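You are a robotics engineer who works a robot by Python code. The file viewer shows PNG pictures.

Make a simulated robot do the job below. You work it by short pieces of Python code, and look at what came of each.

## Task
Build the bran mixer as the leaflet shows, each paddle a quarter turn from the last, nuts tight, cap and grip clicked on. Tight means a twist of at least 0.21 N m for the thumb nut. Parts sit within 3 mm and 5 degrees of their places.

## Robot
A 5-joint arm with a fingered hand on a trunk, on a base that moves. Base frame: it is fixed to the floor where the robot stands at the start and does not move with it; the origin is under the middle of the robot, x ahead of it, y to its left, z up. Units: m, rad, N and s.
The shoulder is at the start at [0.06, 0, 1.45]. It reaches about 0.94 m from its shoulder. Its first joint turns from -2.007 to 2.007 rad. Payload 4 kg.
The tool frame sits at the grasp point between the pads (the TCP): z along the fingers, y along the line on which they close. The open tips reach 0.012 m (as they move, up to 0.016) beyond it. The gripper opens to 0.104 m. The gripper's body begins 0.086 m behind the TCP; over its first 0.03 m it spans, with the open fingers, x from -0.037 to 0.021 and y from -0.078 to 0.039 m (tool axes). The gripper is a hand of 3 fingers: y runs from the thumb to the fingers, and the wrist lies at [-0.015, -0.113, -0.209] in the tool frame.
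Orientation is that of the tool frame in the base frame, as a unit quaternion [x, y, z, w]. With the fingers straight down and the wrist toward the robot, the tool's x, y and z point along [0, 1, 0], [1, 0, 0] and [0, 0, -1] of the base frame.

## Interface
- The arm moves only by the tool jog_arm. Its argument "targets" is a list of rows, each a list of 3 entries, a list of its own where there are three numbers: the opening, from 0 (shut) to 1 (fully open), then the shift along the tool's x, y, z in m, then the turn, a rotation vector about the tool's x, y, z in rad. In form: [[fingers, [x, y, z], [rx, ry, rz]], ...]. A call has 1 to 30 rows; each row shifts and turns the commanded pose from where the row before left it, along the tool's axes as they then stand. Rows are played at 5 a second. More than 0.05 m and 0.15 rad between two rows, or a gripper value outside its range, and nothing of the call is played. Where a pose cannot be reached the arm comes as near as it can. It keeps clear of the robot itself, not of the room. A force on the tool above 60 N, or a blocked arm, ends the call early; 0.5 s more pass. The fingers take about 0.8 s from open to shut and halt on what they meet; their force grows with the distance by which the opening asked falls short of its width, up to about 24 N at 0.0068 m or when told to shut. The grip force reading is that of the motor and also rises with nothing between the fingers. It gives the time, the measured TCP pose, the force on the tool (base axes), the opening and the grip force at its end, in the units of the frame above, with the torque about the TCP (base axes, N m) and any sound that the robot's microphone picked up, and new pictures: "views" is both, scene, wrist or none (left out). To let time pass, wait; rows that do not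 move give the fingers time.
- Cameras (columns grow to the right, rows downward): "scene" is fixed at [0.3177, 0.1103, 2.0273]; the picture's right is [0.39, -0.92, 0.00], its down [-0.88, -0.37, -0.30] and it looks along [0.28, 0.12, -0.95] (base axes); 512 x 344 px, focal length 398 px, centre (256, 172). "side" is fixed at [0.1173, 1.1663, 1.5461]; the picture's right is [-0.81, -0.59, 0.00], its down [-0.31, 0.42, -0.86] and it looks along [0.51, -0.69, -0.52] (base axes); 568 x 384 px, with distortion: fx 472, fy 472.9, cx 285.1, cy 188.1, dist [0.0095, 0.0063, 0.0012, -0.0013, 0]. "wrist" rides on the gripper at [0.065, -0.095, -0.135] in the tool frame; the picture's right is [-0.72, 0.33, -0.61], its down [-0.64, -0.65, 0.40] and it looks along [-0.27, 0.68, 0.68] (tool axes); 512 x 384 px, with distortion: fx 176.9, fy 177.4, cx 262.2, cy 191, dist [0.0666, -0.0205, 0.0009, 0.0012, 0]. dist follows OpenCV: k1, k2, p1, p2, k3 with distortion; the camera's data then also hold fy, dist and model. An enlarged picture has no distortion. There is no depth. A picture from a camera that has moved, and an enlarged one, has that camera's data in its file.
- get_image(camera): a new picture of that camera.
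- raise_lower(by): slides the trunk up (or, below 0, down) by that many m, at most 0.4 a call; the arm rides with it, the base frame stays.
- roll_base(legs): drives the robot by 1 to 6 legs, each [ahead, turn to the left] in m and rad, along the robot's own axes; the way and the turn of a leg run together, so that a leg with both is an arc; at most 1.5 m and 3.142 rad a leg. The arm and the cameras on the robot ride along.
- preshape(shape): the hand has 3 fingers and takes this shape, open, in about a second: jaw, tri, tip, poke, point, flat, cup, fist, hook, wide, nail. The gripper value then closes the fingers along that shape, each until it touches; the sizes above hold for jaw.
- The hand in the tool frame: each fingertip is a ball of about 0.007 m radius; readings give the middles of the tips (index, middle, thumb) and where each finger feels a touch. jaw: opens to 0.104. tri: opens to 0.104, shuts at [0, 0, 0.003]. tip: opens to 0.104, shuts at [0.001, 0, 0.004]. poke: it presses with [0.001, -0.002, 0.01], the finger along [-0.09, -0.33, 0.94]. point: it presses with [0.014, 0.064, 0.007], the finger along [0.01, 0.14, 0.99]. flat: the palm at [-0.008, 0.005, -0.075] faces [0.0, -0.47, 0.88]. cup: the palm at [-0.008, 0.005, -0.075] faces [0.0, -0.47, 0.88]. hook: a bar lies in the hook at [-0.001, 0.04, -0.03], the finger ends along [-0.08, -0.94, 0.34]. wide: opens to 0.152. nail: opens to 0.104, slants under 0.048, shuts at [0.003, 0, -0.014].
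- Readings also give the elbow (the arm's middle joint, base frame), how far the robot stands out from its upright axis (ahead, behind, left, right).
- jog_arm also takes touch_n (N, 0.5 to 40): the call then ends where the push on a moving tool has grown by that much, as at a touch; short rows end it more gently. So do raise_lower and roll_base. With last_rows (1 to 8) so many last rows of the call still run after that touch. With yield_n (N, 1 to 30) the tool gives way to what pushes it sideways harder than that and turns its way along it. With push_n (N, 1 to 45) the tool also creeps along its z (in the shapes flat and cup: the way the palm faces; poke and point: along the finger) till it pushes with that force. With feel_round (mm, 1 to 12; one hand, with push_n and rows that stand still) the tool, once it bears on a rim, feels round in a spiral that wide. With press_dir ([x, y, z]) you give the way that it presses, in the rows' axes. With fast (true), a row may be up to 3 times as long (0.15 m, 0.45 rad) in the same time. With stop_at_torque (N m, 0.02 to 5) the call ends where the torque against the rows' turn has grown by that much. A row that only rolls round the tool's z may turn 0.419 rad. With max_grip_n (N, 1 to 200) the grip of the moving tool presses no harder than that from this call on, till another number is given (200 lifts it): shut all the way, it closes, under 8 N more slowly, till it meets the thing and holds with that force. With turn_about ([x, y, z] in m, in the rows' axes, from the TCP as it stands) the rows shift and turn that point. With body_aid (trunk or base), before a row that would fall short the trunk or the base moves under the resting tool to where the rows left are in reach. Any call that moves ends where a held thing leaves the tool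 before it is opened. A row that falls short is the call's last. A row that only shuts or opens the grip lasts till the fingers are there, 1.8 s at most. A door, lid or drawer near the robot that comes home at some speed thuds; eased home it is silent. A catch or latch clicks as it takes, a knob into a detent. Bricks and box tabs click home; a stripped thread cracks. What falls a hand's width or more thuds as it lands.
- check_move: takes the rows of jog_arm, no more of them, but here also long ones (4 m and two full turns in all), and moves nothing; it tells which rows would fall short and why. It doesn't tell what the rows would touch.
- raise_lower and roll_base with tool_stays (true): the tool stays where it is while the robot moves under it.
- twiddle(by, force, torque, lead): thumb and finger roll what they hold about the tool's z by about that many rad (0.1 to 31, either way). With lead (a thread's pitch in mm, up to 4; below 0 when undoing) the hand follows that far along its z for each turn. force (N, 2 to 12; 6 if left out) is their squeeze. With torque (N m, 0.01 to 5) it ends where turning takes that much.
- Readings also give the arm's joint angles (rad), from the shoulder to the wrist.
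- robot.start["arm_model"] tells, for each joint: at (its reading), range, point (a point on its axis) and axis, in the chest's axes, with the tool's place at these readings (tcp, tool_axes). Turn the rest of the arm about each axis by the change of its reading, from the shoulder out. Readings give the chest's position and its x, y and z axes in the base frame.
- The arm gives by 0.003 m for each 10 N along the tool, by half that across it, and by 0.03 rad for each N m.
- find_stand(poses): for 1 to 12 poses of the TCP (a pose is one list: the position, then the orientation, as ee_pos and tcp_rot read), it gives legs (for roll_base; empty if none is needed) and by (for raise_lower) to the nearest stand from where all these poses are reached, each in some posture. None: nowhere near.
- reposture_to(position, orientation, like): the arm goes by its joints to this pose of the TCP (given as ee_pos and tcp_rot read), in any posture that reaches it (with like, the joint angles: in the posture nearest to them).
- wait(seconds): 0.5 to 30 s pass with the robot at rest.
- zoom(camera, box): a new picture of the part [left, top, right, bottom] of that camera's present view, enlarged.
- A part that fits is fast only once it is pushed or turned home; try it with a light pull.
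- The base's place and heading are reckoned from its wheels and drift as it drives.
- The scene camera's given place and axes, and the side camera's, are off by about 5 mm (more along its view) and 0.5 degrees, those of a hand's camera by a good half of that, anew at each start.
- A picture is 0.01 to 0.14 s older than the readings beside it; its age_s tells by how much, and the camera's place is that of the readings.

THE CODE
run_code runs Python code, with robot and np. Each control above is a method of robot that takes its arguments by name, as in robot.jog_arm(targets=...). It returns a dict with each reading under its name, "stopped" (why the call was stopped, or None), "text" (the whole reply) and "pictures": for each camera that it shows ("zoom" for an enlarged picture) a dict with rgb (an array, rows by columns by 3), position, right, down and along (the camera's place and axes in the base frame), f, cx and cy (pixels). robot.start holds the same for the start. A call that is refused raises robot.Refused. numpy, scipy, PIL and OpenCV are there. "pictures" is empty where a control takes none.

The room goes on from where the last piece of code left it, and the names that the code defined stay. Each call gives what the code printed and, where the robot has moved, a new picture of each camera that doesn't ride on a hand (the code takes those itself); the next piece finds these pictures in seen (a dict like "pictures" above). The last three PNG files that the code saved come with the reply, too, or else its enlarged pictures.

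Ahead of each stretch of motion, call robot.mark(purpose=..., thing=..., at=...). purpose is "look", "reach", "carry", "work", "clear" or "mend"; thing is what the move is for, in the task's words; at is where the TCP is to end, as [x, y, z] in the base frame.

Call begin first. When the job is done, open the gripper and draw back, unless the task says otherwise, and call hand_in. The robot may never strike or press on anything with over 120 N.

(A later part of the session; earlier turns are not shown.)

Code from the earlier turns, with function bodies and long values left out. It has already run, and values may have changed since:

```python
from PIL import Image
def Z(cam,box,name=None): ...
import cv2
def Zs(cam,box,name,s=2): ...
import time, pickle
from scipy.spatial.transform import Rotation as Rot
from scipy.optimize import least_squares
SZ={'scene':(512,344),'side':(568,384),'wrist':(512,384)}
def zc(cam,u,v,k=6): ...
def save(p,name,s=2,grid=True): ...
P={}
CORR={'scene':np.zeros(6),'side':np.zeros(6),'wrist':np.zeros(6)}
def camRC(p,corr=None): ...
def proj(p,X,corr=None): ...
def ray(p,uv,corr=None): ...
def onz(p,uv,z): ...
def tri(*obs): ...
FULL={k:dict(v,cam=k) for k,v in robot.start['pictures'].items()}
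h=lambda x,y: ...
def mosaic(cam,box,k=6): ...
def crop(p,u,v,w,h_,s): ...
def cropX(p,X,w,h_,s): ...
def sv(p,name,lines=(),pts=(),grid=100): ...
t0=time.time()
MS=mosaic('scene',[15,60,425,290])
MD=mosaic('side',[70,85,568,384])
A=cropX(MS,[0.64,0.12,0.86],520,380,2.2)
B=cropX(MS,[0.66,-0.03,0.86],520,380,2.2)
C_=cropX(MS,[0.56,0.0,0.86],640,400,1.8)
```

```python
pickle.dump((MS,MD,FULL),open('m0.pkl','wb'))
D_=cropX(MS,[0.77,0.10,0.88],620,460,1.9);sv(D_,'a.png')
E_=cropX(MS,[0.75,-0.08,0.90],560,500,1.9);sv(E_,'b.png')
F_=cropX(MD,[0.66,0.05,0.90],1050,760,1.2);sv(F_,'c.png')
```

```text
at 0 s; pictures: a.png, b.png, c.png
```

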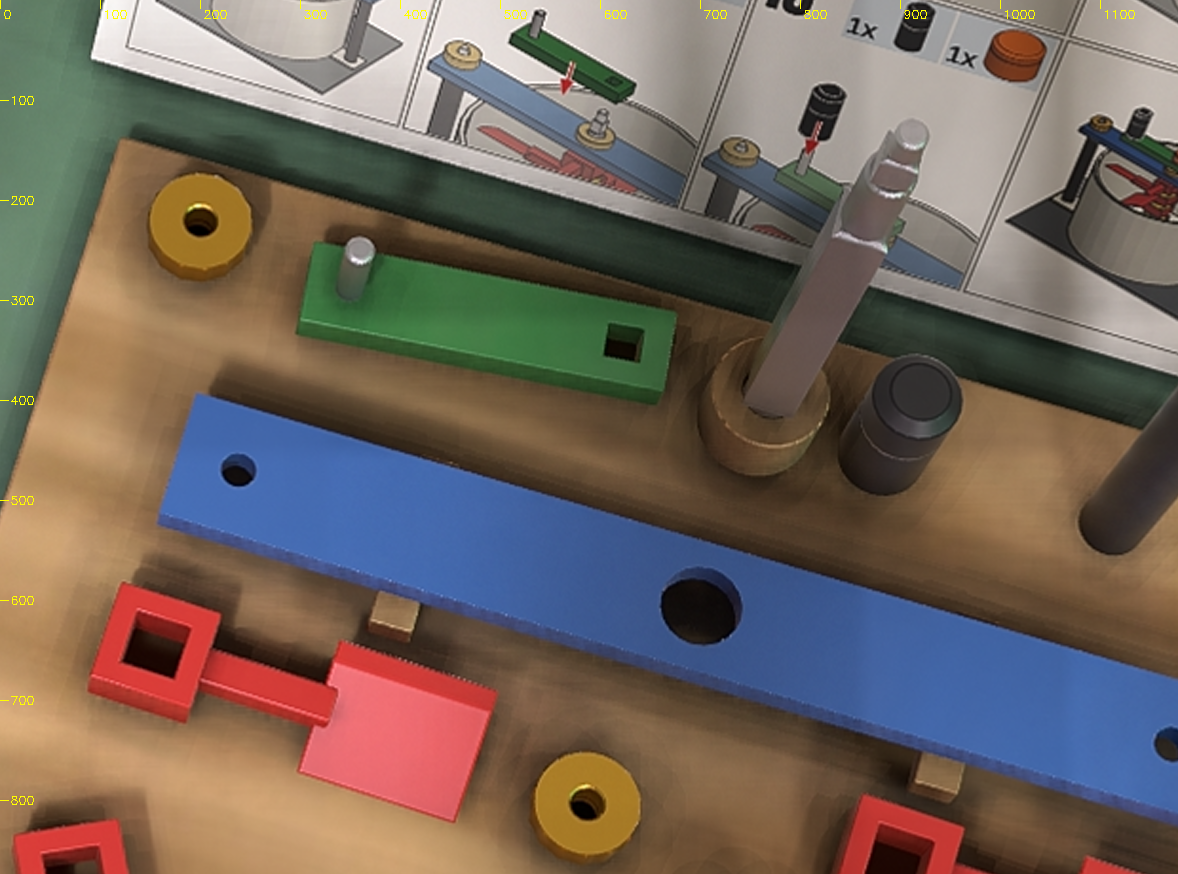

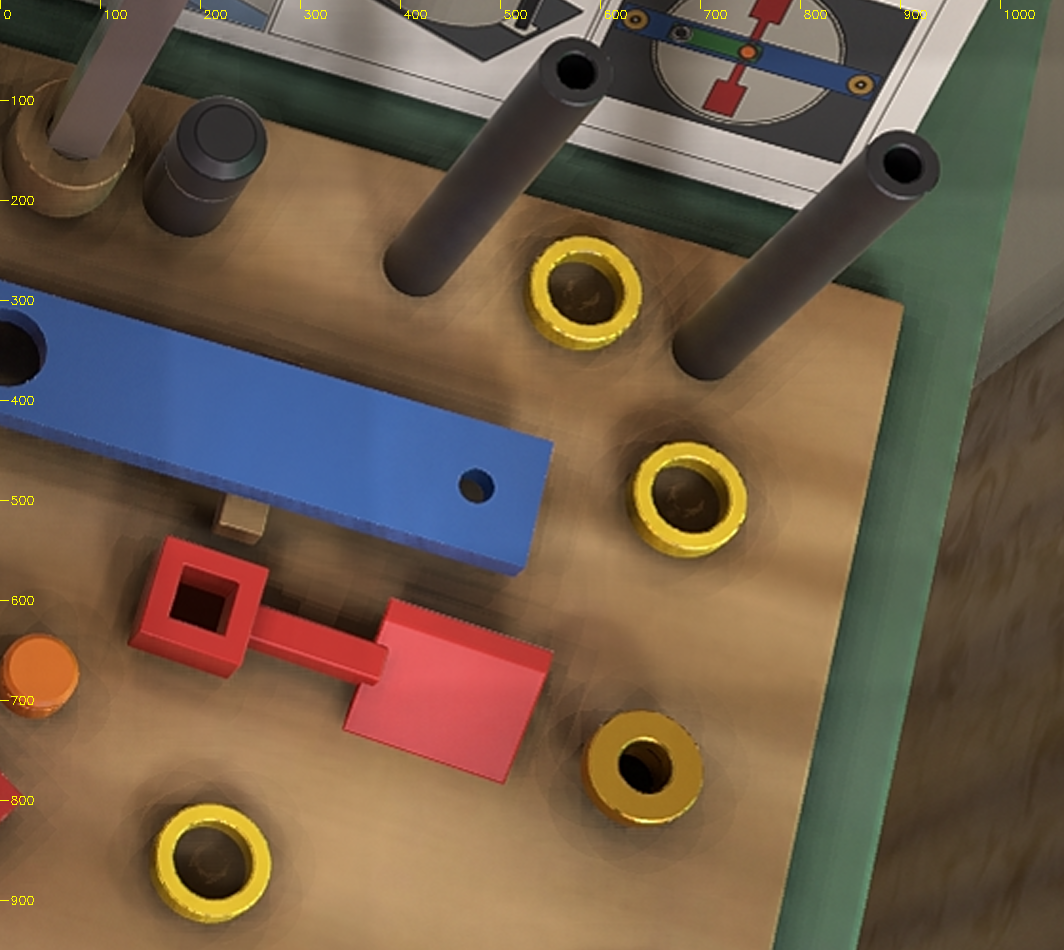

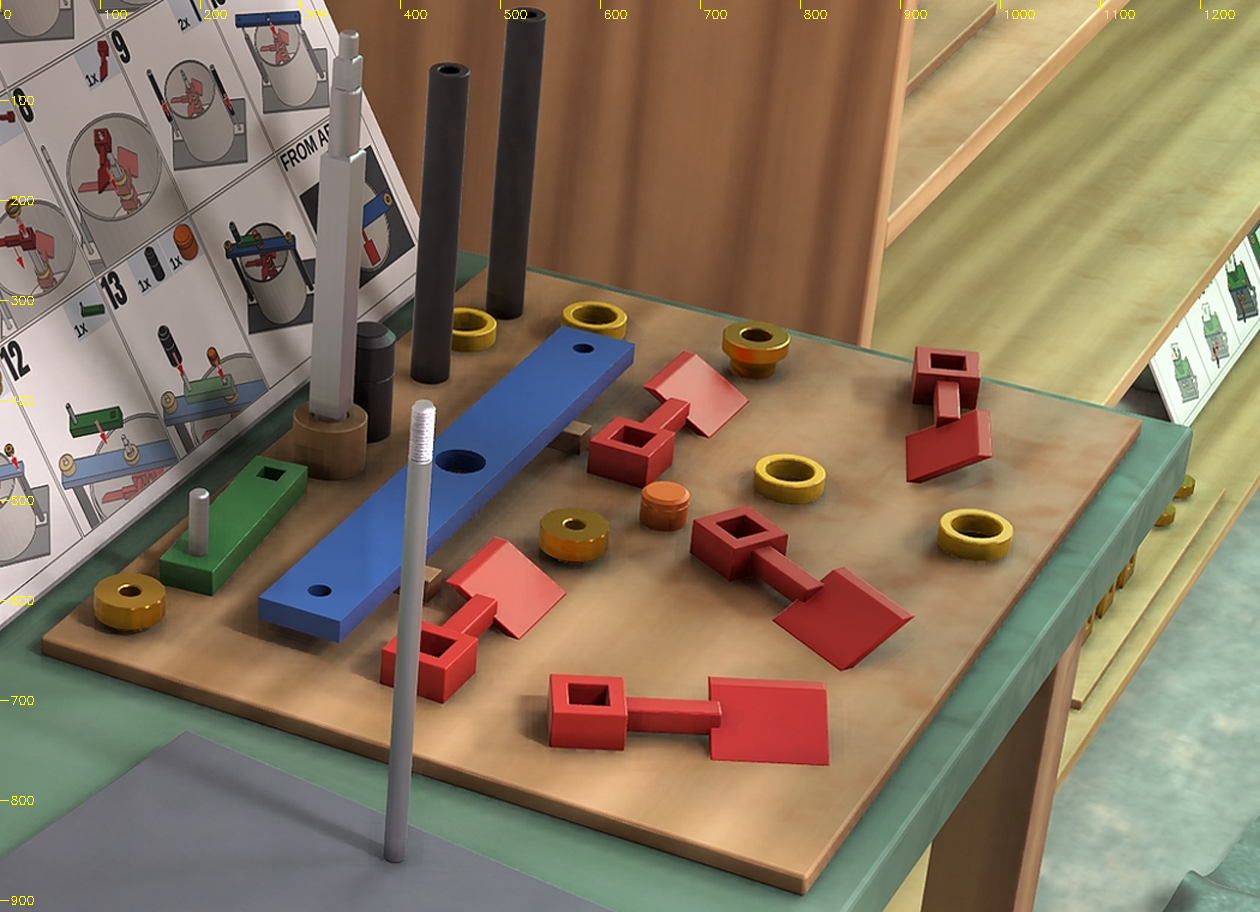

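```python
pairs={'trayBL':((D_,(121,139)),(F_,(42,639))),
'brL':((D_,(238,469)),(F_,(319.5,590.5))),'brC':((D_,(701,605)),(F_,(460.5,461))),'brR':((E_,(476.5,485.5)),(F_,(583.5,348.5))),
'nut1':((D_,(201,219)),(F_,(129.5,591.5))),'nut2':((D_,(588,801)),(F_,(574.5,524))),
'sl1':((E_,(577,70)),(F_,(449,70))),'sl2':((E_,(904,164)),(F_,(526,14))),
'shaft':((D_,(912,134)),(F_,(349,34))),'pin':((D_,(361,249)),(F_,(199.5,492))),'crh':((D_,(624,342)),(F_,(270,472))),
'bush':((E_,(645,765)),(F_,(756,335))),'ring1':((E_,(213,860)),(F_,(790,471))),'ring2':((C_,(718,461)),(F_,(976,527))),
'ring3':((E_,(689,496)),(F_,(595,316))),'ring4':((E_,(586,289)),(F_,(466,323))),'cap':((B,(385,324)),(F_,(665,491))),'grip':((D_,(921,390)),(F_,(375,330))),
'h1':((A,(363,167)),(F_,(430,645))),'h2':((A,(269,438)),(F_,(588,694))),'h3':((A,(929,637)),(F_,(740,526))),'h4':((B,(576,242)),(F_,(632,437))),
}
R0={}
for k,o in pairs.items():
    X,e=tri(*o);R0[k]=X;print(k,X,e)
G_=cropX(MS,[0.57,-0.13,0.87],480,380,2.2);sv(G_,'a.png')
H_=cropX(MD,[0.57,0.74,0.90],1200,900,1.0);sv(H_,'b.png')
I_=cropX(MS,[0.58,0.68,0.90],1000,720,1.2);sv(I_,'c.png')
```

```text
trayBL [0.8096 0.2507 0.8578] [1.16, 1.16]
brL [0.7243 0.1832 0.8776] [1.3, 1.3]
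brC [0.7367 0.0556 0.8766] [1.7, 1.7]
brR [ 0.7492 -0.072   0.875 ] [2.02, 2.02]
nut1 [0.7898 0.2197 0.8719] [1.46, 1.46]
nut2 [0.6767 0.0643 0.8698] [1.45, 1.45]
sl1 [ 0.8097 -0.0418  1.0029] [2.41, 2.41]
sl2 [ 0.8174 -0.1215  1.0025] [2.45, 2.45]
shaft [0.7997 0.0576 1.0521] [2.27, 2.27]
pin [0.788  0.1745 0.8974] [1.53, 1.53]
crh [0.8022 0.1003 0.8698] [1.33, 1.33]
bush [ 0.6957 -0.1362  0.8718] [1.88, 1.88]
ring1 [ 0.6312 -0.0423  0.8627] [1.44, 1.44]
ring2 [ 0.5477 -0.0447  0.8617] [1.29, 1.29]
ring3 [ 0.7728 -0.1269  0.8633] [2.17, 2.17]
ring4 [ 0.817  -0.0839  0.8641] [2.52, 2.52]
cap [0.6598 0.017  0.8697] [1.13, 1.13]
grip [0.8024 0.0235 0.907 ] [3.36, 3.36]
h1 [0.6719 0.1855 0.8723] [1.1, 1.1]
h2 [0.6047 0.1813 0.8724] [0.44, 0.44]
h3 [0.6198 0.0278 0.8709] [1.0, 1.0]
h4 [ 0.694  -0.0165  0.8706] [1.61, 1.61]
at 0 s; pictures: a.png, b.png, c.png
```

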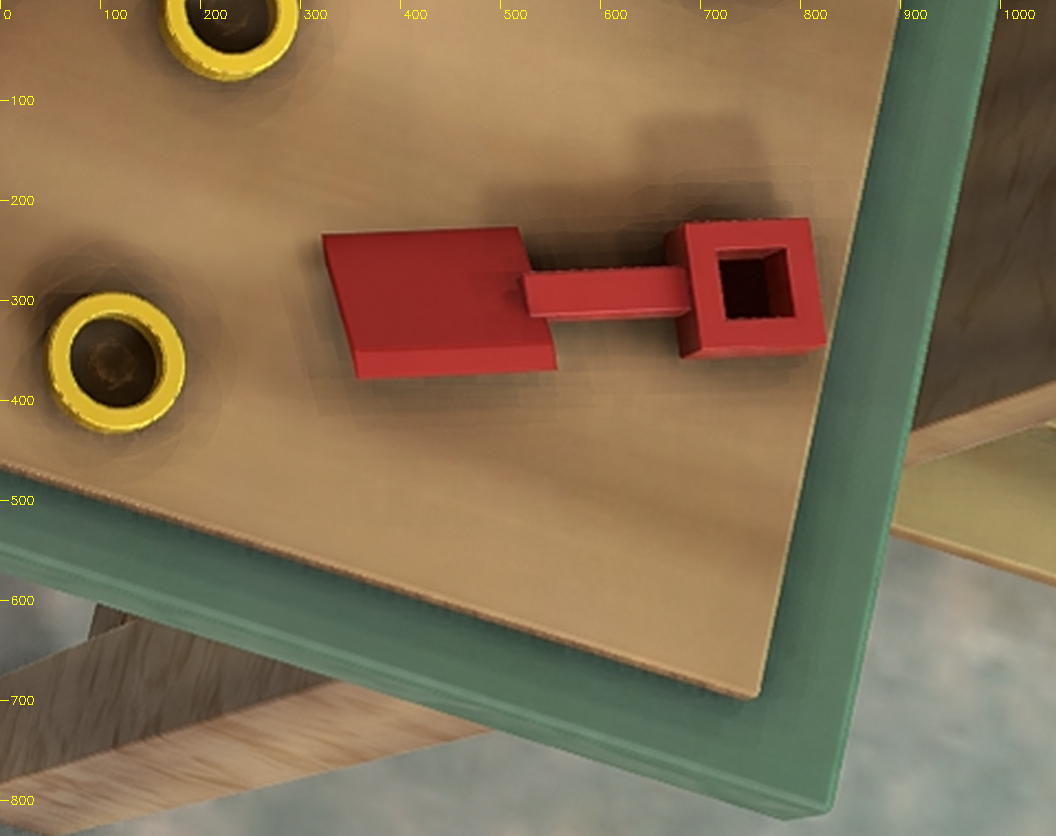

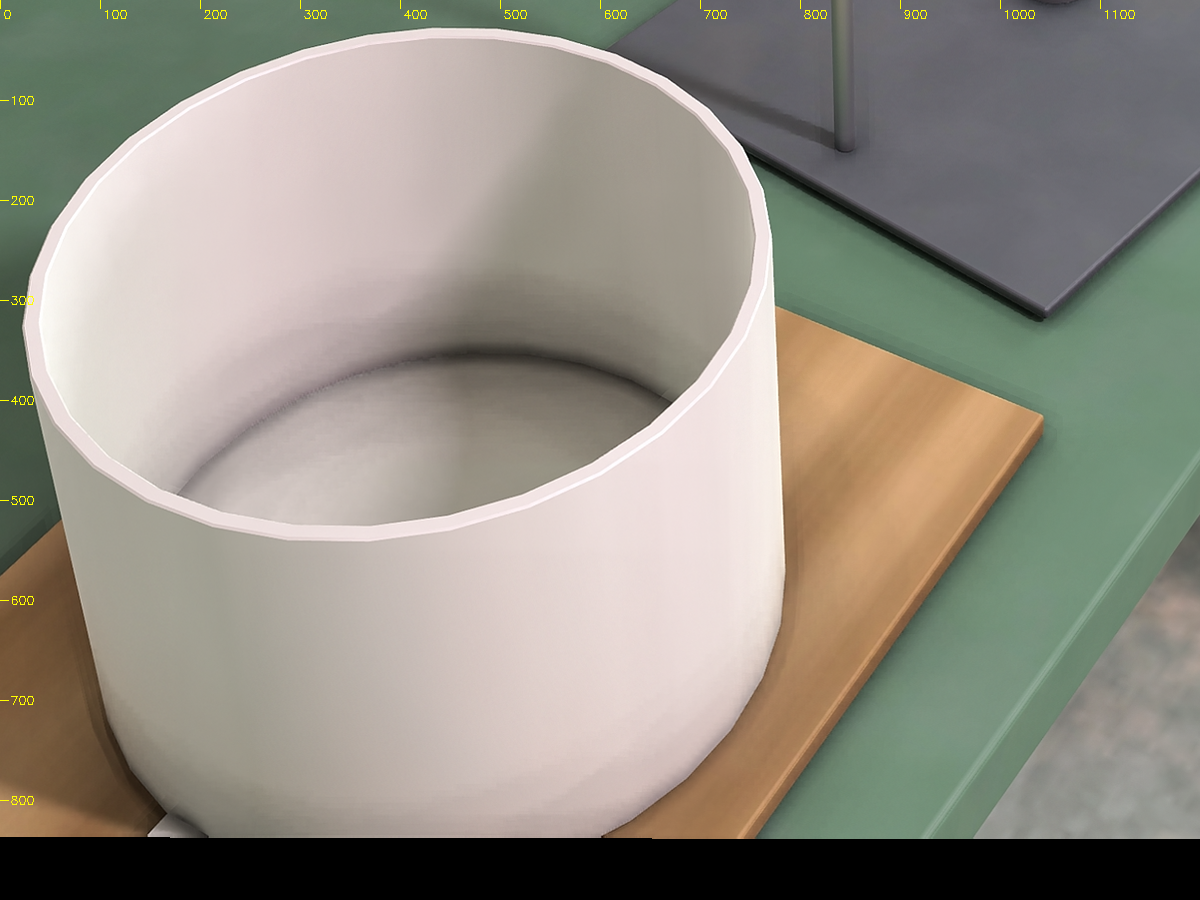

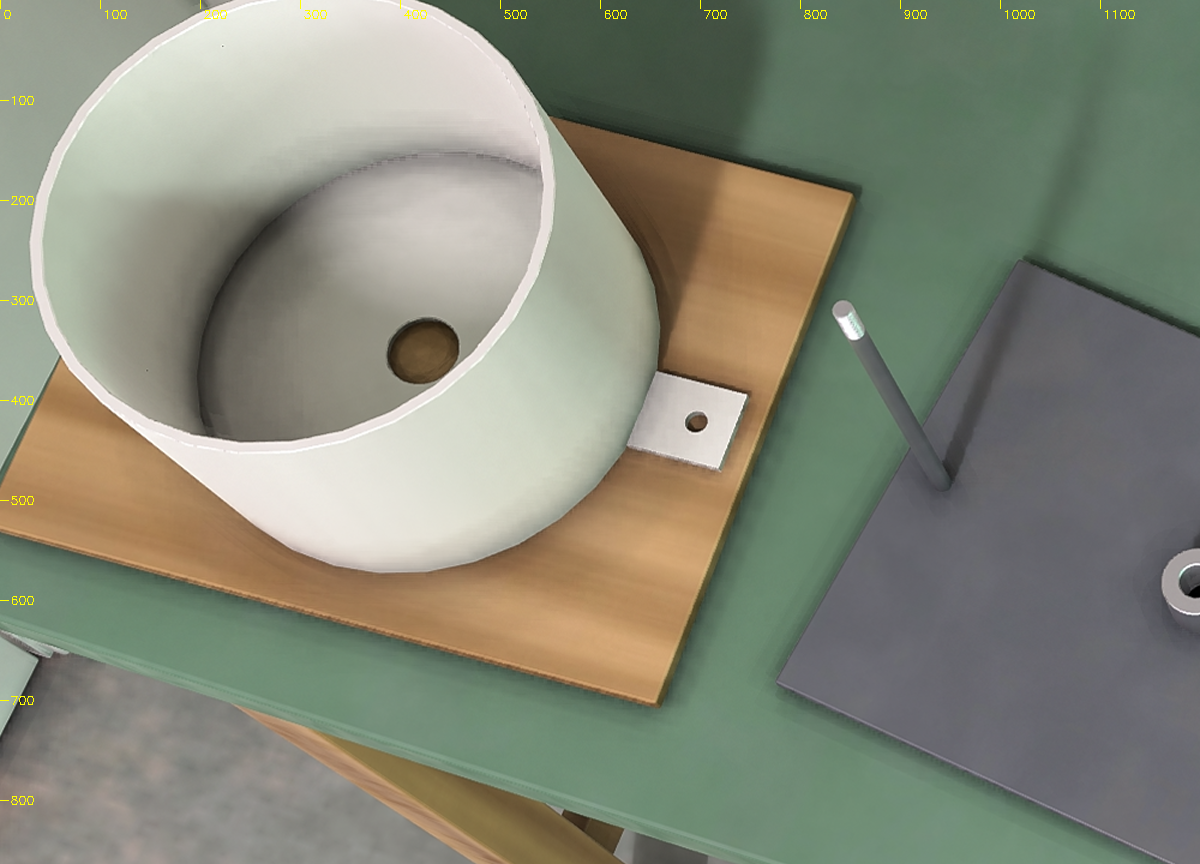

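```python
def montage(ps,name,cols=4,lines=None,pts=None,grid=50):
    ims=[sv(p,None,lines=(lines[i] if isinstance(lines,dict) and i in lines else (lines if isinstance(lines,list) else ())),pts=pts or (),grid=grid) for i,p in enumerate(ps)]
    H=max(i.shape[0] for i in ims);W=max(i.shape[1] for i in ims)
    rows=(len(ims)+cols-1)//cols
    out=np.zeros((rows*H,cols*W,3),np.uint8)
    for i,im in enumerate(ims): out[i//cols*H:i//cols*H+im.shape[0],i%cols*W:i%cols*W+im.shape[1]]=im
    Image.fromarray(out).save(name)
rough={'bNL':onz(I_,(778,682),0.858),'bFL':onz(I_,(1021,259),0.858),'bFR':np.array([0.7262,0.2699,0.8554]),'bNR':onz(P['d_base'],h(996,410),0.856),
'ttNR':onz(I_,(657,703),0.861),'trNL':onz(F_,(803,880),0.857),'trNR':onz(G_,(758,695),0.854),'rodLt':np.array([0.6269,0.5498,1.0392]),'rodRt':np.array([0.6176,0.295,1.037]),'bear':np.array([0.6227,0.4229,0.8833]),'rodLf':np.array([0.6267,0.5509,0.8592]),'rodRf':np.array([0.6176,0.295,0.8559])}
cs={k:cropX(MS,X,50,50,6) for k,X in rough.items()};cd={k:cropX(MD,X,50,50,6) for k,X in rough.items()}
for k in('bear',): cs[k]=cropX(MS,rough[k],100,100,3);cd[k]=cropX(MD,rough[k],100,100,3)
montage(list(cs.values()),'a.png');montage(list(cd.values()),'b.png')
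hd=zc('side',492,165,5);hd2=crop(hd,284,192,568,384,2);
st=robot.start
def pose(r): return np.array(r['ee_pos']),Rot.from_quat(r['tcp_rot']).as_matrix()
p0,Rr0=pose(st)
sv(hd2,'c.png',pts=[p0+Rr0@np.array(t) for t in st['fingertips']]+[p0])
```

```text
at 0 s; pictures: a.png, b.png, c.png
```

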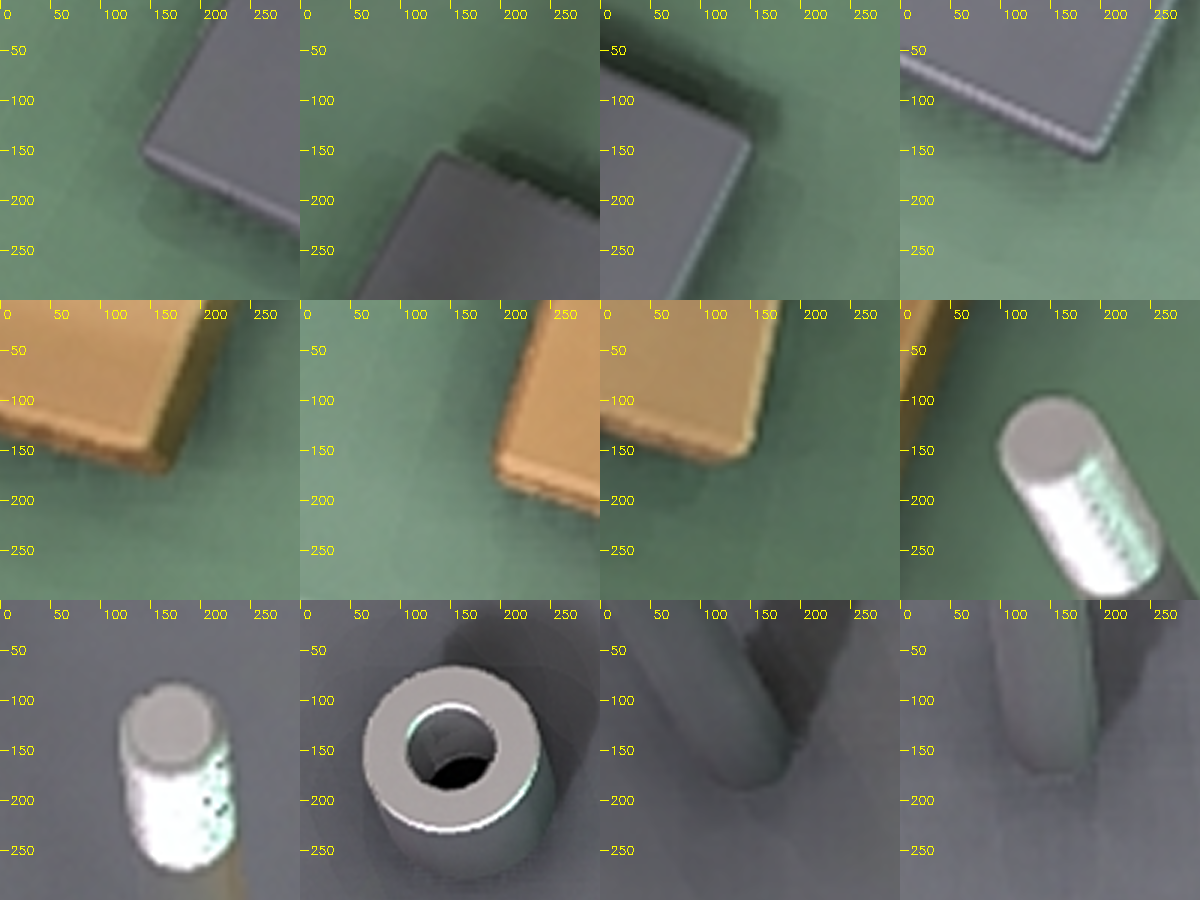

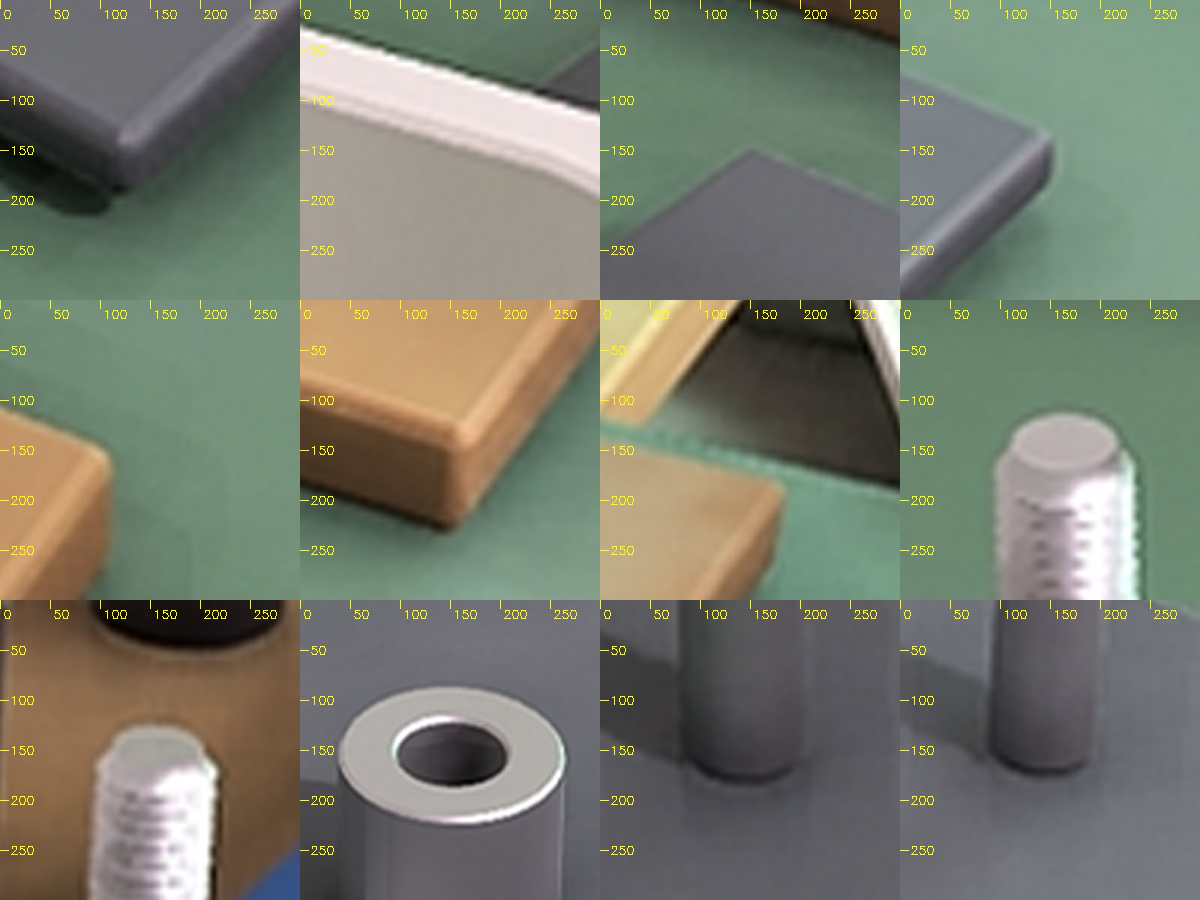

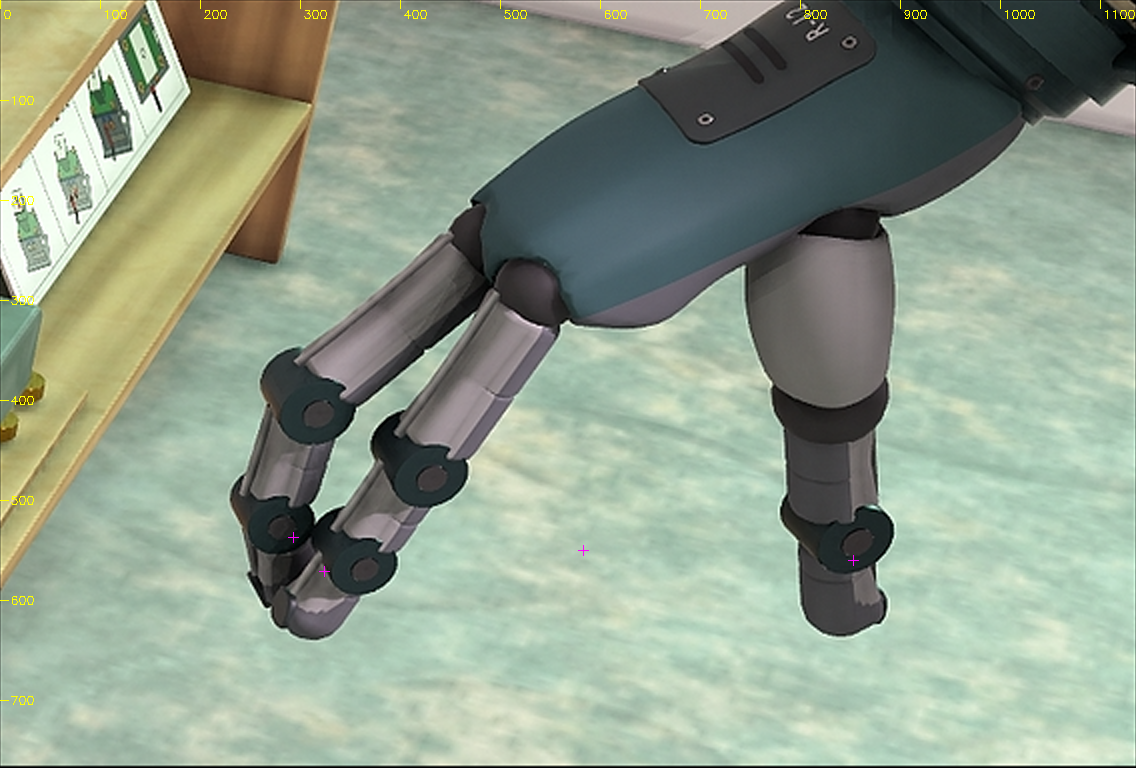

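```python
def zX(cam,X,k=6,full=None):
    f=full if full is not None else (FULL[cam] if cam!='wrist' else wristcam())
    u,v=proj(f,X);return zc(cam,u,v,k)
def wristcam():
    p=dict(robot.get_image(camera='wrist')['pictures']['wrist']);p['cam']='wrist';return p
W0=wristcam()
wk={'rodLt':rough['rodLt'],'rodRt':rough['rodRt'],'bear':rough['bear'],'ring1':R0['ring1'],'ring2':R0['ring2'],'bush':R0['bush'],'trNL':rough['trNL'],'ttNR':rough['ttNR'],'bNL':rough['bNL'],'trNR':rough['trNR']}
cw={}
for k,X in wk.items():
    p=zX('wrist',X,6,W0);cw[k]=cropX(p,X,100,100,3)
tips=[p0+Rr0@np.array(t) for t in st['fingertips']]
cw['index']=cropX(zX('wrist',tips[0],6,W0),tips[0],200,200,1.5);cw['thumb']=cropX(zX('wrist',tips[2],6,W0),tips[2],200,200,1.5)
montage(list(cw.values()),'a.png',pts=tips)
```

```text
at 0 s; pictures: a.png
```

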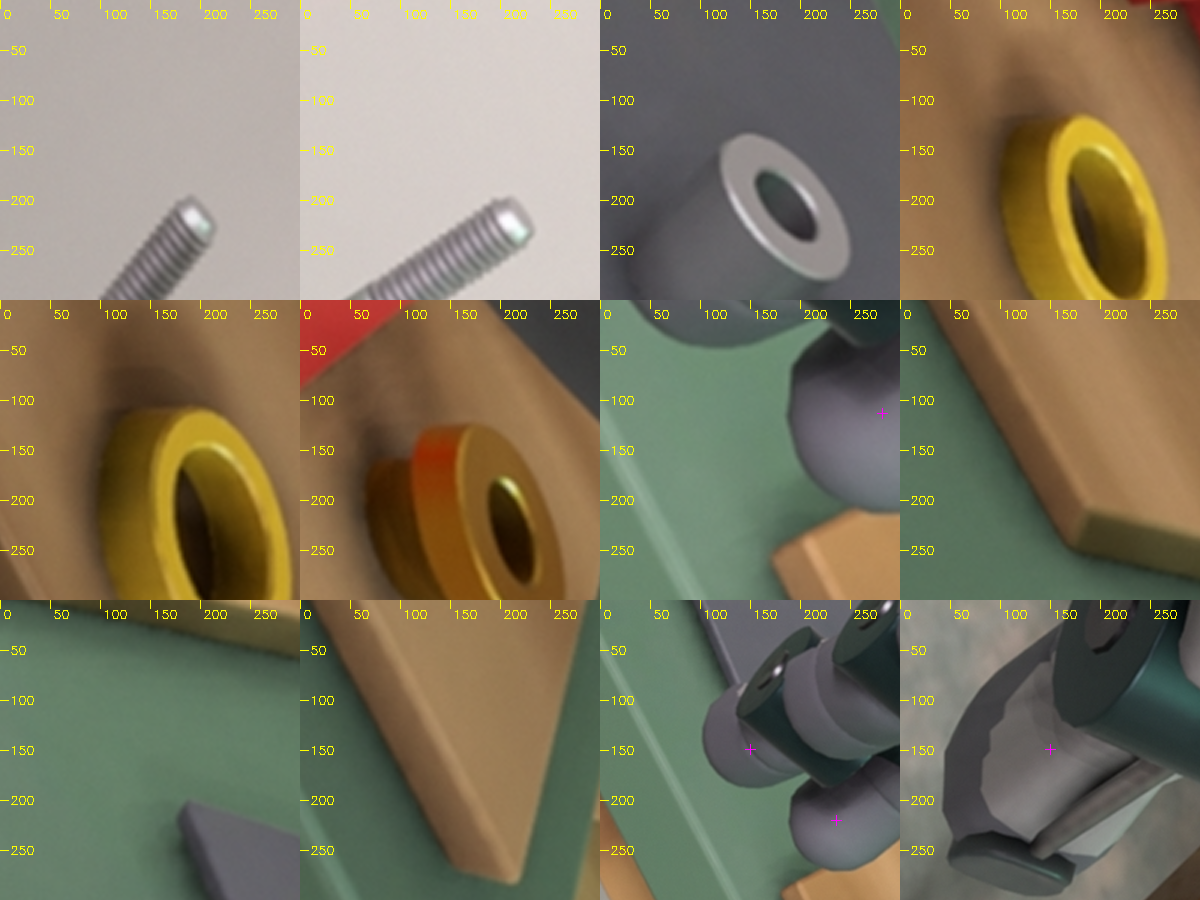

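```python
OBS={k:list(v) for k,v in pairs.items() if k not in('grip','h4')}
def add(k,s=None,d=None,w=None):
    o=OBS.setdefault(k,[])
    if s:o.append((cs[k],s))
    if d:o.append((cd[k],d))
    if w:o.append((cw[k],w))
add('bNL',(143,148),(122,143),(186,201));add('bFR',(151,144),(155,148));add('bNR',(196,151),(150,135))
add('ttNR',(148,146),(108,155),(186,209));add('trNL',(197,169),(156,140),(176,255));add('trNR',(150,150),(187,187),(217,282))
add('rodLt',(152,139),(165,141),(201,212));add('rodRt',(171,124),(155,146),(220,217));add('bear',(151,146),(152,153),(186,206))
add('rodLf',(144,148),(143,152));add('rodRf',(146,132),(141,148))
OBS['ring1'].append((cw['ring1'],(207,221)));OBS['ring2'].append((cw['ring2'],(225,233)));OBS['bush'].append((cw['bush'],(213,231)))
FIX=[(hd2,(313,605),tips[0],0.0012),(hd2,(840,600),tips[2],0.0012),(cw['index'],(152,138),tips[0],0.001),(cw['index'],(240,222),tips[1],0.001),(cw['thumb'],(125,172),tips[2],0.002)]
names=list(OBS);X0=np.array([tri(*OBS[k])[0] for k in names]);ix={k:i for i,k in enumerate(names)}
same=[['brL','brC','brR'],['nut1','nut2'],['sl1','sl2'],['ring1','ring2','ring3','ring4'],['h1','h2','h3'],['trayBL','trNL','trNR','ttNR'],['bNL','bFR','bNR','rodLf','rodRf'],['rodLt','rodRt']]
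def perp(p,uv,X,corr):
    R,C=camRC(p,corr);Y=(X-C)@R
    return (proj(p,X,corr)-np.array(uv))/p['f']*Y[2]
def resid(x):
    c={'scene':x[:6],'side':x[6:12],'wrist':x[12:18]};X=x[18:].reshape(-1,3);r=[]
    for k in names:
        for p,uv in OBS[k]: r+=list(perp(p,uv,X[ix[k]],c[p['cam']])/(0.0007 if p['cam']=='wrist' else 0.0003))
    for p,uv,Y,s in FIX: r+=list(perp(p,uv,Y,c[p['cam']])/s)
    for g in same:
        z=X[[ix[k] for k in g],2];r+=list((z-z.mean())/0.0002)
    for a,b in(('rodLt','rodLf'),('rodRt','rodRf')): r+=list((X[ix[a],:2]-X[ix[b],:2])/0.0002)
    r+=list((X[ix['rodLt'],:2]+X[ix['rodRt'],:2]-2*X[ix['bear'],:2])/0.0002)
    for k,sp,sr in(('scene',.004,.006),('side',.004,.006),('wrist',.002,.004)):
        r+=list(c[k][:3]/np.array([sp,sp,2*sp]))+list(c[k][3:]/sr)
    return np.array(r)
s=least_squares(resid,np.r_[np.zeros(18),X0.ravel()],loss='soft_l1',x_scale=0.001)
print(s.cost,len(s.fun),s.x[:18].reshape(3,6))
cov=np.linalg.inv(s.jac.T@s.jac);print(np.sqrt(np.diag(cov))[:24])
CORR.update(scene=s.x[:6].copy(),side=s.x[6:12].copy(),wrist=s.x[12:18].copy())
PT={k:s.x[18:].reshape(-1,3)[ix[k]] for k in names}
for k in names: print(k,PT[k],tri(*OBS[k])[1])
for p,uv,Y,s_ in FIX: print(perp(p,uv,Y,None)*1000)
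```

```text
27.385089190161143 203 [[ 0.0001  0.0005 -0.0012 -0.0016  0.0099  0.0031]
 [ 0.0018 -0.0016  0.0001  0.0032  0.0007 -0.0067]
 [-0.0005  0.0003  0.003  -0.0009  0.0021 -0.0034]]
[0.002  0.0021 0.0043 0.0014 0.0017 0.0028 0.003  0.0014 0.0049 0.0009 0.0025 0.0017 0.0009 0.0009 0.0012 0.0024 0.0025 0.0021 0.0027 0.0018 0.0015 0.0023
 0.0016 0.0015]
trayBL [0.8141 0.2382 0.8564] [0.09, 0.09]
brL [0.7278 0.1711 0.8777] [0.11, 0.11]
brC [0.7398 0.0433 0.8777] [0.14, 0.14]
brR [ 0.7519 -0.0843  0.8776] [0.07, 0.07]
nut1 [0.7939 0.2074 0.8712] [0.17, 0.17]
nut2 [0.6793 0.0523 0.8713] [0.13, 0.13]
sl1 [ 0.8128 -0.0533  1.0055] [0.05, 0.05]
sl2 [ 0.8204 -0.1332  1.0055] [0.14, 0.14]
shaft [0.803  0.0467 1.0542] [0.05, 0.05]
pin [0.7919 0.1624 0.8972] [0.06, 0.06]
crh [0.8061 0.0877 0.87  ] [0.28, 0.28]
bush [ 0.6978 -0.1483  0.8752] [0.18, 0.23, 0.25]
ring1 [ 0.6332 -0.054   0.8658] [0.17, 0.05, 0.2]
ring2 [ 0.5492 -0.0558  0.8658] [0.16, 0.44, 0.44]
ring3 [ 0.7756 -0.1397  0.8659] [0.02, 0.02]
ring4 [ 0.8203 -0.097   0.8658] [0.39, 0.39]
cap [0.6622 0.0051 0.8721] [0.27, 0.27]
h1 [0.6749 0.1737 0.8732] [0.12, 0.12]
h2 [0.6074 0.1696 0.8734] [0.31, 0.31]
h3 [0.6219 0.0161 0.8734] [0.24, 0.24]
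bNL [0.5228 0.5647 0.8551] [0.17, 0.09, 0.15]
bFR [0.7299 0.2578 0.8552] [0.42, 0.42]
bNR [0.5115 0.266  0.8551] [0.04, 0.04]
ttNR [0.4943 0.6067 0.8565] [0.18, 0.21, 0.24]
trNL [0.4963 0.2077 0.8564] [0.14, 2.26, 2.33]
trNR [ 0.5362 -0.2104  0.8564] [0.15, 0.29, 0.15]
rodLt [0.6313 0.5393 1.0376] [0.09, 0.05, 0.08]
rodRt [0.6218 0.2835 1.0377] [0.16, 0.13, 0.07]
bear [0.6265 0.4114 0.8813] [0.17, 0.13, 0.09]
rodLf [0.6313 0.5396 0.8552] [0.16, 0.16]
rodRf [0.6218 0.2836 0.8552] [0.1, 0.1]
[0.0161 0.2779]
[ 0.2358 -0.369 ]
[-0.0352  1.0027]
[-0.3018 -0.5086]
[ 1.3832 -0.6438]
at 0 s; pictures: none, as the robot has not moved
```

```python
from scipy.ndimage import map_coordinates,gaussian_filter
def circ(c,r,a0=0,a1=360,n=48,R=None):
    a=np.radians(np.linspace(a0,a1,n));Q=np.stack([r*np.cos(a),r*np.sin(a),0*a],1)
    if R is not None:Q=Q@R.T
    return np.asarray(c,float)+Q
def seg(a,b,n=12,m=0.08):
    t=np.linspace(m,1-m,n)[:,None];return np.asarray(a,float)*(1-t)+np.asarray(b,float)*t
def _img(p):
    if '_g' not in p: p['_g']=gaussian_filter(p['rgb'].astype(np.float32),(0.7,0.7,0))
    return p['_g']
def edges(p,Q,w):
    uv=proj(p,Q);t=np.gradient(uv,axis=0);t/=np.linalg.norm(t,axis=1,keepdims=True)+1e-12
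    n=np.stack([-t[:,1],t[:,0]],1);s=np.arange(-w-1,w+1.01,0.25)
    g=_img(p);prof=0
    for o in(-1,0,1):
        S=uv[:,None,:]+s[None,:,None]*n[:,None,:]+o*t[:,None,:]-0.5
        prof=prof+np.stack([map_coordinates(g[...,c],[S[...,1],S[...,0]],order=1,mode='nearest') for c in range(3)],-1)/3
    G=np.linalg.norm(prof[:,4:]-prof[:,:-4],axis=-1);ss=s[2:-2]
    i=np.argmax(G*np.exp(-0.5*(ss/(1.0*w))**2),1);off=[];st_=[]
    for k,j in enumerate(i):
        a,b=max(j-4,0),j+5;ww=np.clip(G[k,a:b]-0.6*G[k,j],0,None)+1e-9
        off.append((ww*ss[a:b]).sum()/ww.sum());st_.append(G[k,j])
    off=np.array(off);st_=np.array(st_);H,W=g.shape[:2]
    ok=(uv[:,0]>w)&(uv[:,0]<W-w)&(uv[:,1]>w)&(uv[:,1]<H-w)
    return uv+off[:,None]*n,n,np.clip(st_/12,0,1)*ok
def efit(model,x0,ws=(6,4,2.5,2),prior=None,fs=0.4,verbose=False):
    x=np.array(x0,float)
    for w in ws:
        E=[edges(p,Q,w) for p,Q in model(x)]
        def f(x):
            r=[(((proj(p,Q)-e)*n).sum(1))*wt for (p,Q),(e,n,wt) in zip(model(x),E)]
            if prior is not None:r.append(np.atleast_1d(prior(x)))
            return np.concatenate(r)
        s=least_squares(f,x,loss='cauchy',f_scale=max(fs,w/5),x_scale='jac');x=s.x
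    if verbose:print('med res px',np.median(np.abs(s.fun)).round(2),'inl',(np.abs(s.fun)<0.7).mean().round(2))
    return x
def azto(p,c):
    C=camRC(p)[1];return np.degrees(np.arctan2(C[1]-c[1],C[0]-c[0]))
def sil(p,c,r,z0,z1,n=12):
    C=camRC(p)[1];d=np.hypot(*(C[:2]-np.array(c[:2])));a=np.radians(azto(p,c));b=np.arccos(r/d)
    return [(p,seg([c[0]+r*np.cos(a+s*b),c[1]+r*np.sin(a+s*b),z0],[c[0]+r*np.cos(a+s*b),c[1]+r*np.sin(a+s*b),z1],n)) for s in(1,-1)]
def annulus(x,ps=None):
    return [(p,circ(x[:3],r)) for p in (ps or (MS,MD)) for r in x[3:5]]
FIT={}
for k,ro,ri in [('ring1',.015,.0102),('ring2',.015,.0102),('ring3',.015,.0102),('ring4',.015,.0102),('nut1',.014,.0042),('nut2',.014,.0042),('bush',.015,.0068),('sl1',.0085,.0045),('sl2',.0085,.0045),('bear',.015,.007)]:
    x=efit(annulus,[*PT[k],ro,ri],ws=(3,2,1.5));FIT[k]=x;print(k,x)
for k,r in [('brL',.0047),('brC',.011),('brR',.0047)]:
    x=efit(lambda x:[(p,circ(x[:3],x[3])) for p in(MS,MD)],[*PT[k],r],ws=(3,2,1.5));FIT[k]=x;print(k,x)
c0=onz(I_,(423,350),0.860);e0=onz(I_,(696,421),0.8605);print(c0,e0,np.linalg.norm(c0-e0))
print(tri((I_,(293,222)),(H_,(398,280))))
ks=['ring1','nut2','bush','sl1','bear','brL','brC','ring3']
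montage([cropX(p,FIT[k][:3],100,100,3) for p in(MS,MD) for k in ks],'a.png',lines=[circ(FIT[k][:3],r) for k in ks for r in FIT[k][3:]],grid=0)
```

```text
ring1 [ 0.633  -0.0541  0.8661  0.0148  0.0104]
ring2 [ 0.5488 -0.0561  0.866   0.0149  0.0104]
ring3 [ 0.7756 -0.14    0.8662  0.0149  0.0104]
ring4 [ 0.8206 -0.0969  0.8662  0.0149  0.0104]
nut1 [0.7935 0.2071 0.871  0.014  0.0043]
nut2 [0.6787 0.0522 0.8712 0.014  0.0043]
bush [ 0.6975 -0.1487  0.8749  0.015   0.0069]
sl1 [ 0.8123 -0.0533  1.0054  0.009   0.0045]
sl2 [ 0.8199 -0.133   1.0053  0.0089  0.0045]
bear [0.6264 0.4112 0.8809 0.015  0.0073]
brL [0.7277 0.1709 0.8775 0.0046]
brC [0.7398 0.0432 0.8775 0.0108]
brR [ 0.7519 -0.0845  0.8774  0.0046]
[0.5979 0.7773 0.86  ] [0.6145 0.6503 0.8605] 0.12809737324781412
(array([0.5963, 0.7797, 0.9885]), [0.85, 0.85])
at 0 s; pictures: a.png
```

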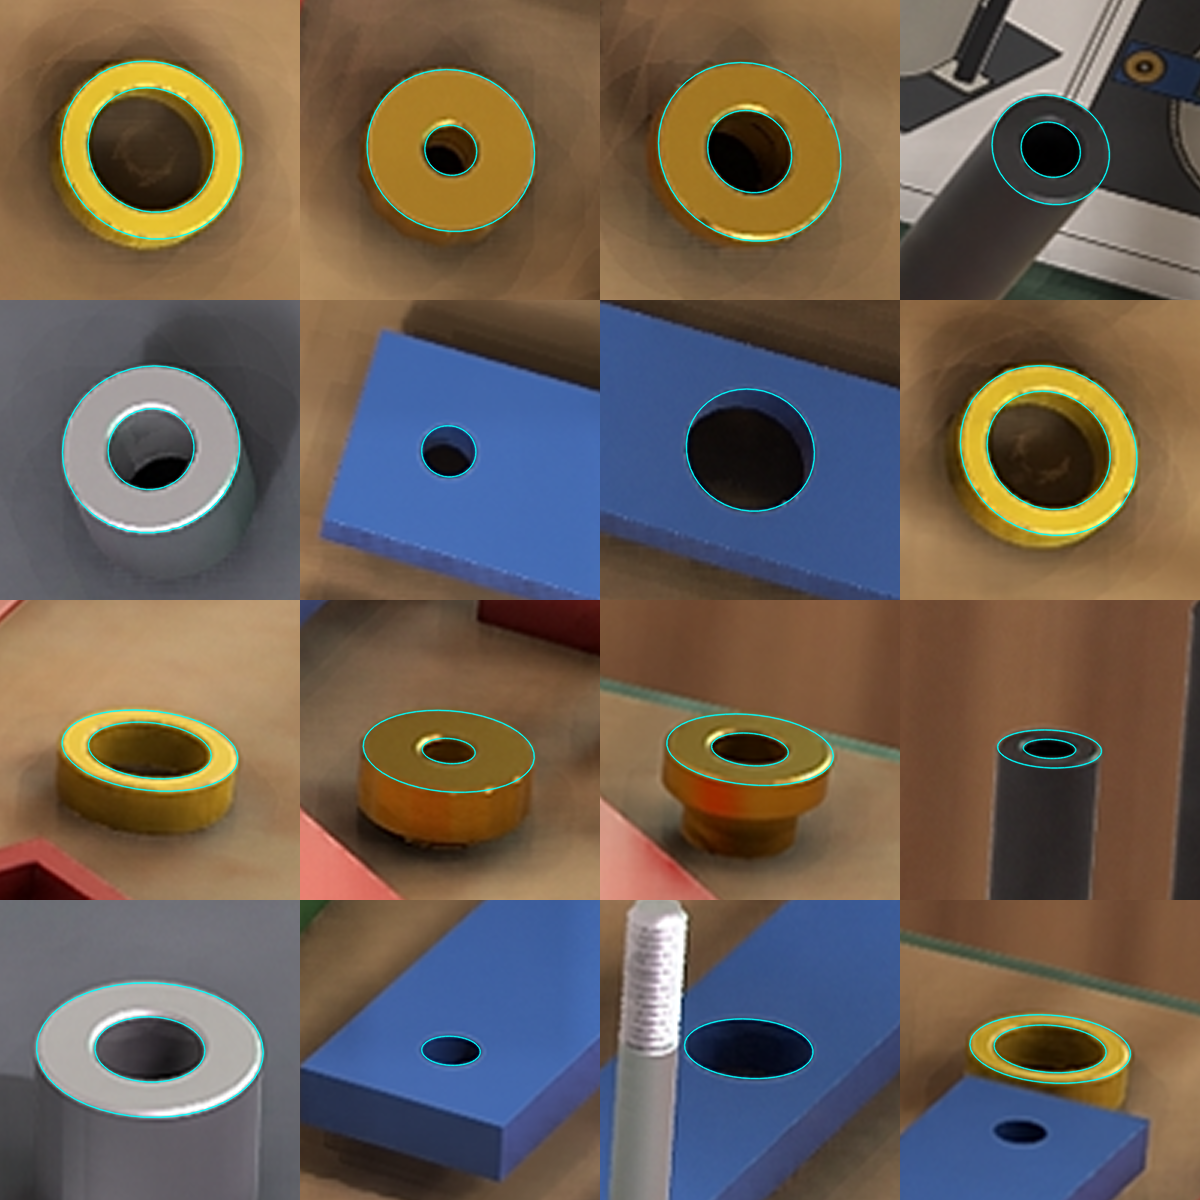

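```python
def Rz(a): return Rot.from_euler('z',a).as_matrix()
def rect(c,R,x0,x1,y0,y1,z=0,n=10,m=0.12):
    V=[np.asarray(c)+R@np.array(v) for v in[(x0,y0,z),(x1,y0,z),(x1,y1,z),(x0,y1,z)]]
    return [seg(V[i],V[(i+1)%4],n,m) for i in range(4)]
def hubm(x,ps=None):
    R=Rz(x[3]);return [(p,Q) for p in (ps or(MS,MD)) for a in x[4:6] for Q in rect(x[:3],R,-a,a,-a,a)]
hub0={'P1':(onz(A,(363,167),.8733),onz(A,(640,290),.8733)),'P2':(onz(A,(269,438),.8733),onz(A,(322,740),.8733)),'P3':(onz(A,(929,637),.8733),onz(A,(768,780),.8733)),
'P4':(onz(B,(576,242),.8733),onz(B,(850,350),.8733)),'P5':(onz(G_,(756,283),.8733),onz(G_,(530,292),.8733))}
for k,(c,e) in hub0.items():
    a=np.arctan2(*(e-c)[1::-1])
    x=efit(hubm,[*c,a,.0128,.0074],ws=(4,3,2,1.5));FIT[k]=x;print(k,x,np.degrees(x[3]))
def loc(k,p,uv,z): 
    x=FIT[k];return (onz(p,uv,z)-x[:3])@Rz(x[3])
print('P2 arm end',[tri((A,a),(F_,b)) for a,b in[((325,654),(720,702)),((284,657),(719,711))]])
for a,b in[((229,661),(711,758)),((379,624),(709,677))]:
    X=tri((A,a),(F_,b));print((X[0]-FIT['P2'][:3])@Rz(FIT['P2'][3]),X[1])
for a,b in[((16,283),(829,765)),((140,255),(823,681))]:
    X=tri((C_,a),(F_,b));print((X[0]-FIT['P2'][:3])@Rz(FIT['P2'][3]),X[1])
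for a,b in[((325,654),(720,702)),((284,657),(719,711))]:
    X=tri((A,a),(F_,b));print((X[0]-FIT['P2'][:3])@Rz(FIT['P2'][3]),X[1])
x=efit(lambda x:[(p,circ(x[:3],r,n=120)) for p in(MS,MD) for r in x[3:5]],[0.5975,0.7785,0.988,0.1,0.096],ws=(5,3,2,1.5),verbose=True);FIT['tub']=x;print('tub',x)
sv(cropX(MD,x[:3],900,600,1.2),'a.png',lines=[circ(x[:3],r,n=120) for r in x[3:5]])
sh=PT['shaft']
S1=cropX(MD,sh-[0,0,0.03],130,200,5);S2=cropX(MS,sh-[0,0,0.04],130,200,5)
montage([S1,S2],'b.png',cols=2,pts=[sh-[0,0,d] for d in np.arange(0,0.081,0.01)])
S3=cropX(MD,[0.803,0.047,0.885],260,200,3);S4=cropX(MD,[0.80,0.125,0.875],260,200,3)
montage([S3,S4],'c.png',cols=2,pts=[[0.803,0.0467,z] for z in np.arange(0.856,0.92,0.01)])
```

```text
P1 [ 0.6747  0.1734  0.8733 -1.4992  0.014   0.0075] -85.8973683233154
P2 [ 0.6073  0.1694  0.8733 -2.5834  0.0139  0.0076] -148.0185208650136
P3 [0.6214 0.0161 0.8734 2.6867 0.0139 0.0075] 153.93577629757775
P4 [ 0.6958 -0.0286  0.8734 -1.512   0.0139  0.0076] -86.63217640378012
P5 [ 0.6176 -0.1792  0.8733  2.0069  0.0138  0.0076] 114.98597752025414
P2 arm end [(array([0.5669, 0.1396, 0.8701]), [0.39, 0.39]), (array([0.5628, 0.1479, 0.8716]), [0.79, 0.79])]
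[ 0.046  -0.0168 -0.0152] [0.16, 0.16]
[0.0463 0.0166 0.0001] [0.02, 0.02]
[ 0.0896 -0.017  -0.0156] [0.07, 0.07]
[0.0896 0.0164 0.0006] [0.46, 0.46]
[ 0.0501  0.0039 -0.0031] [0.39, 0.39]
[ 0.0491 -0.0053 -0.0016] [0.79, 0.79]
med res px 0.12 inl 0.73
tub [0.5988 0.7783 0.9883 0.1009 0.0965]
at 0 s; pictures: a.png, b.png, c.png
```

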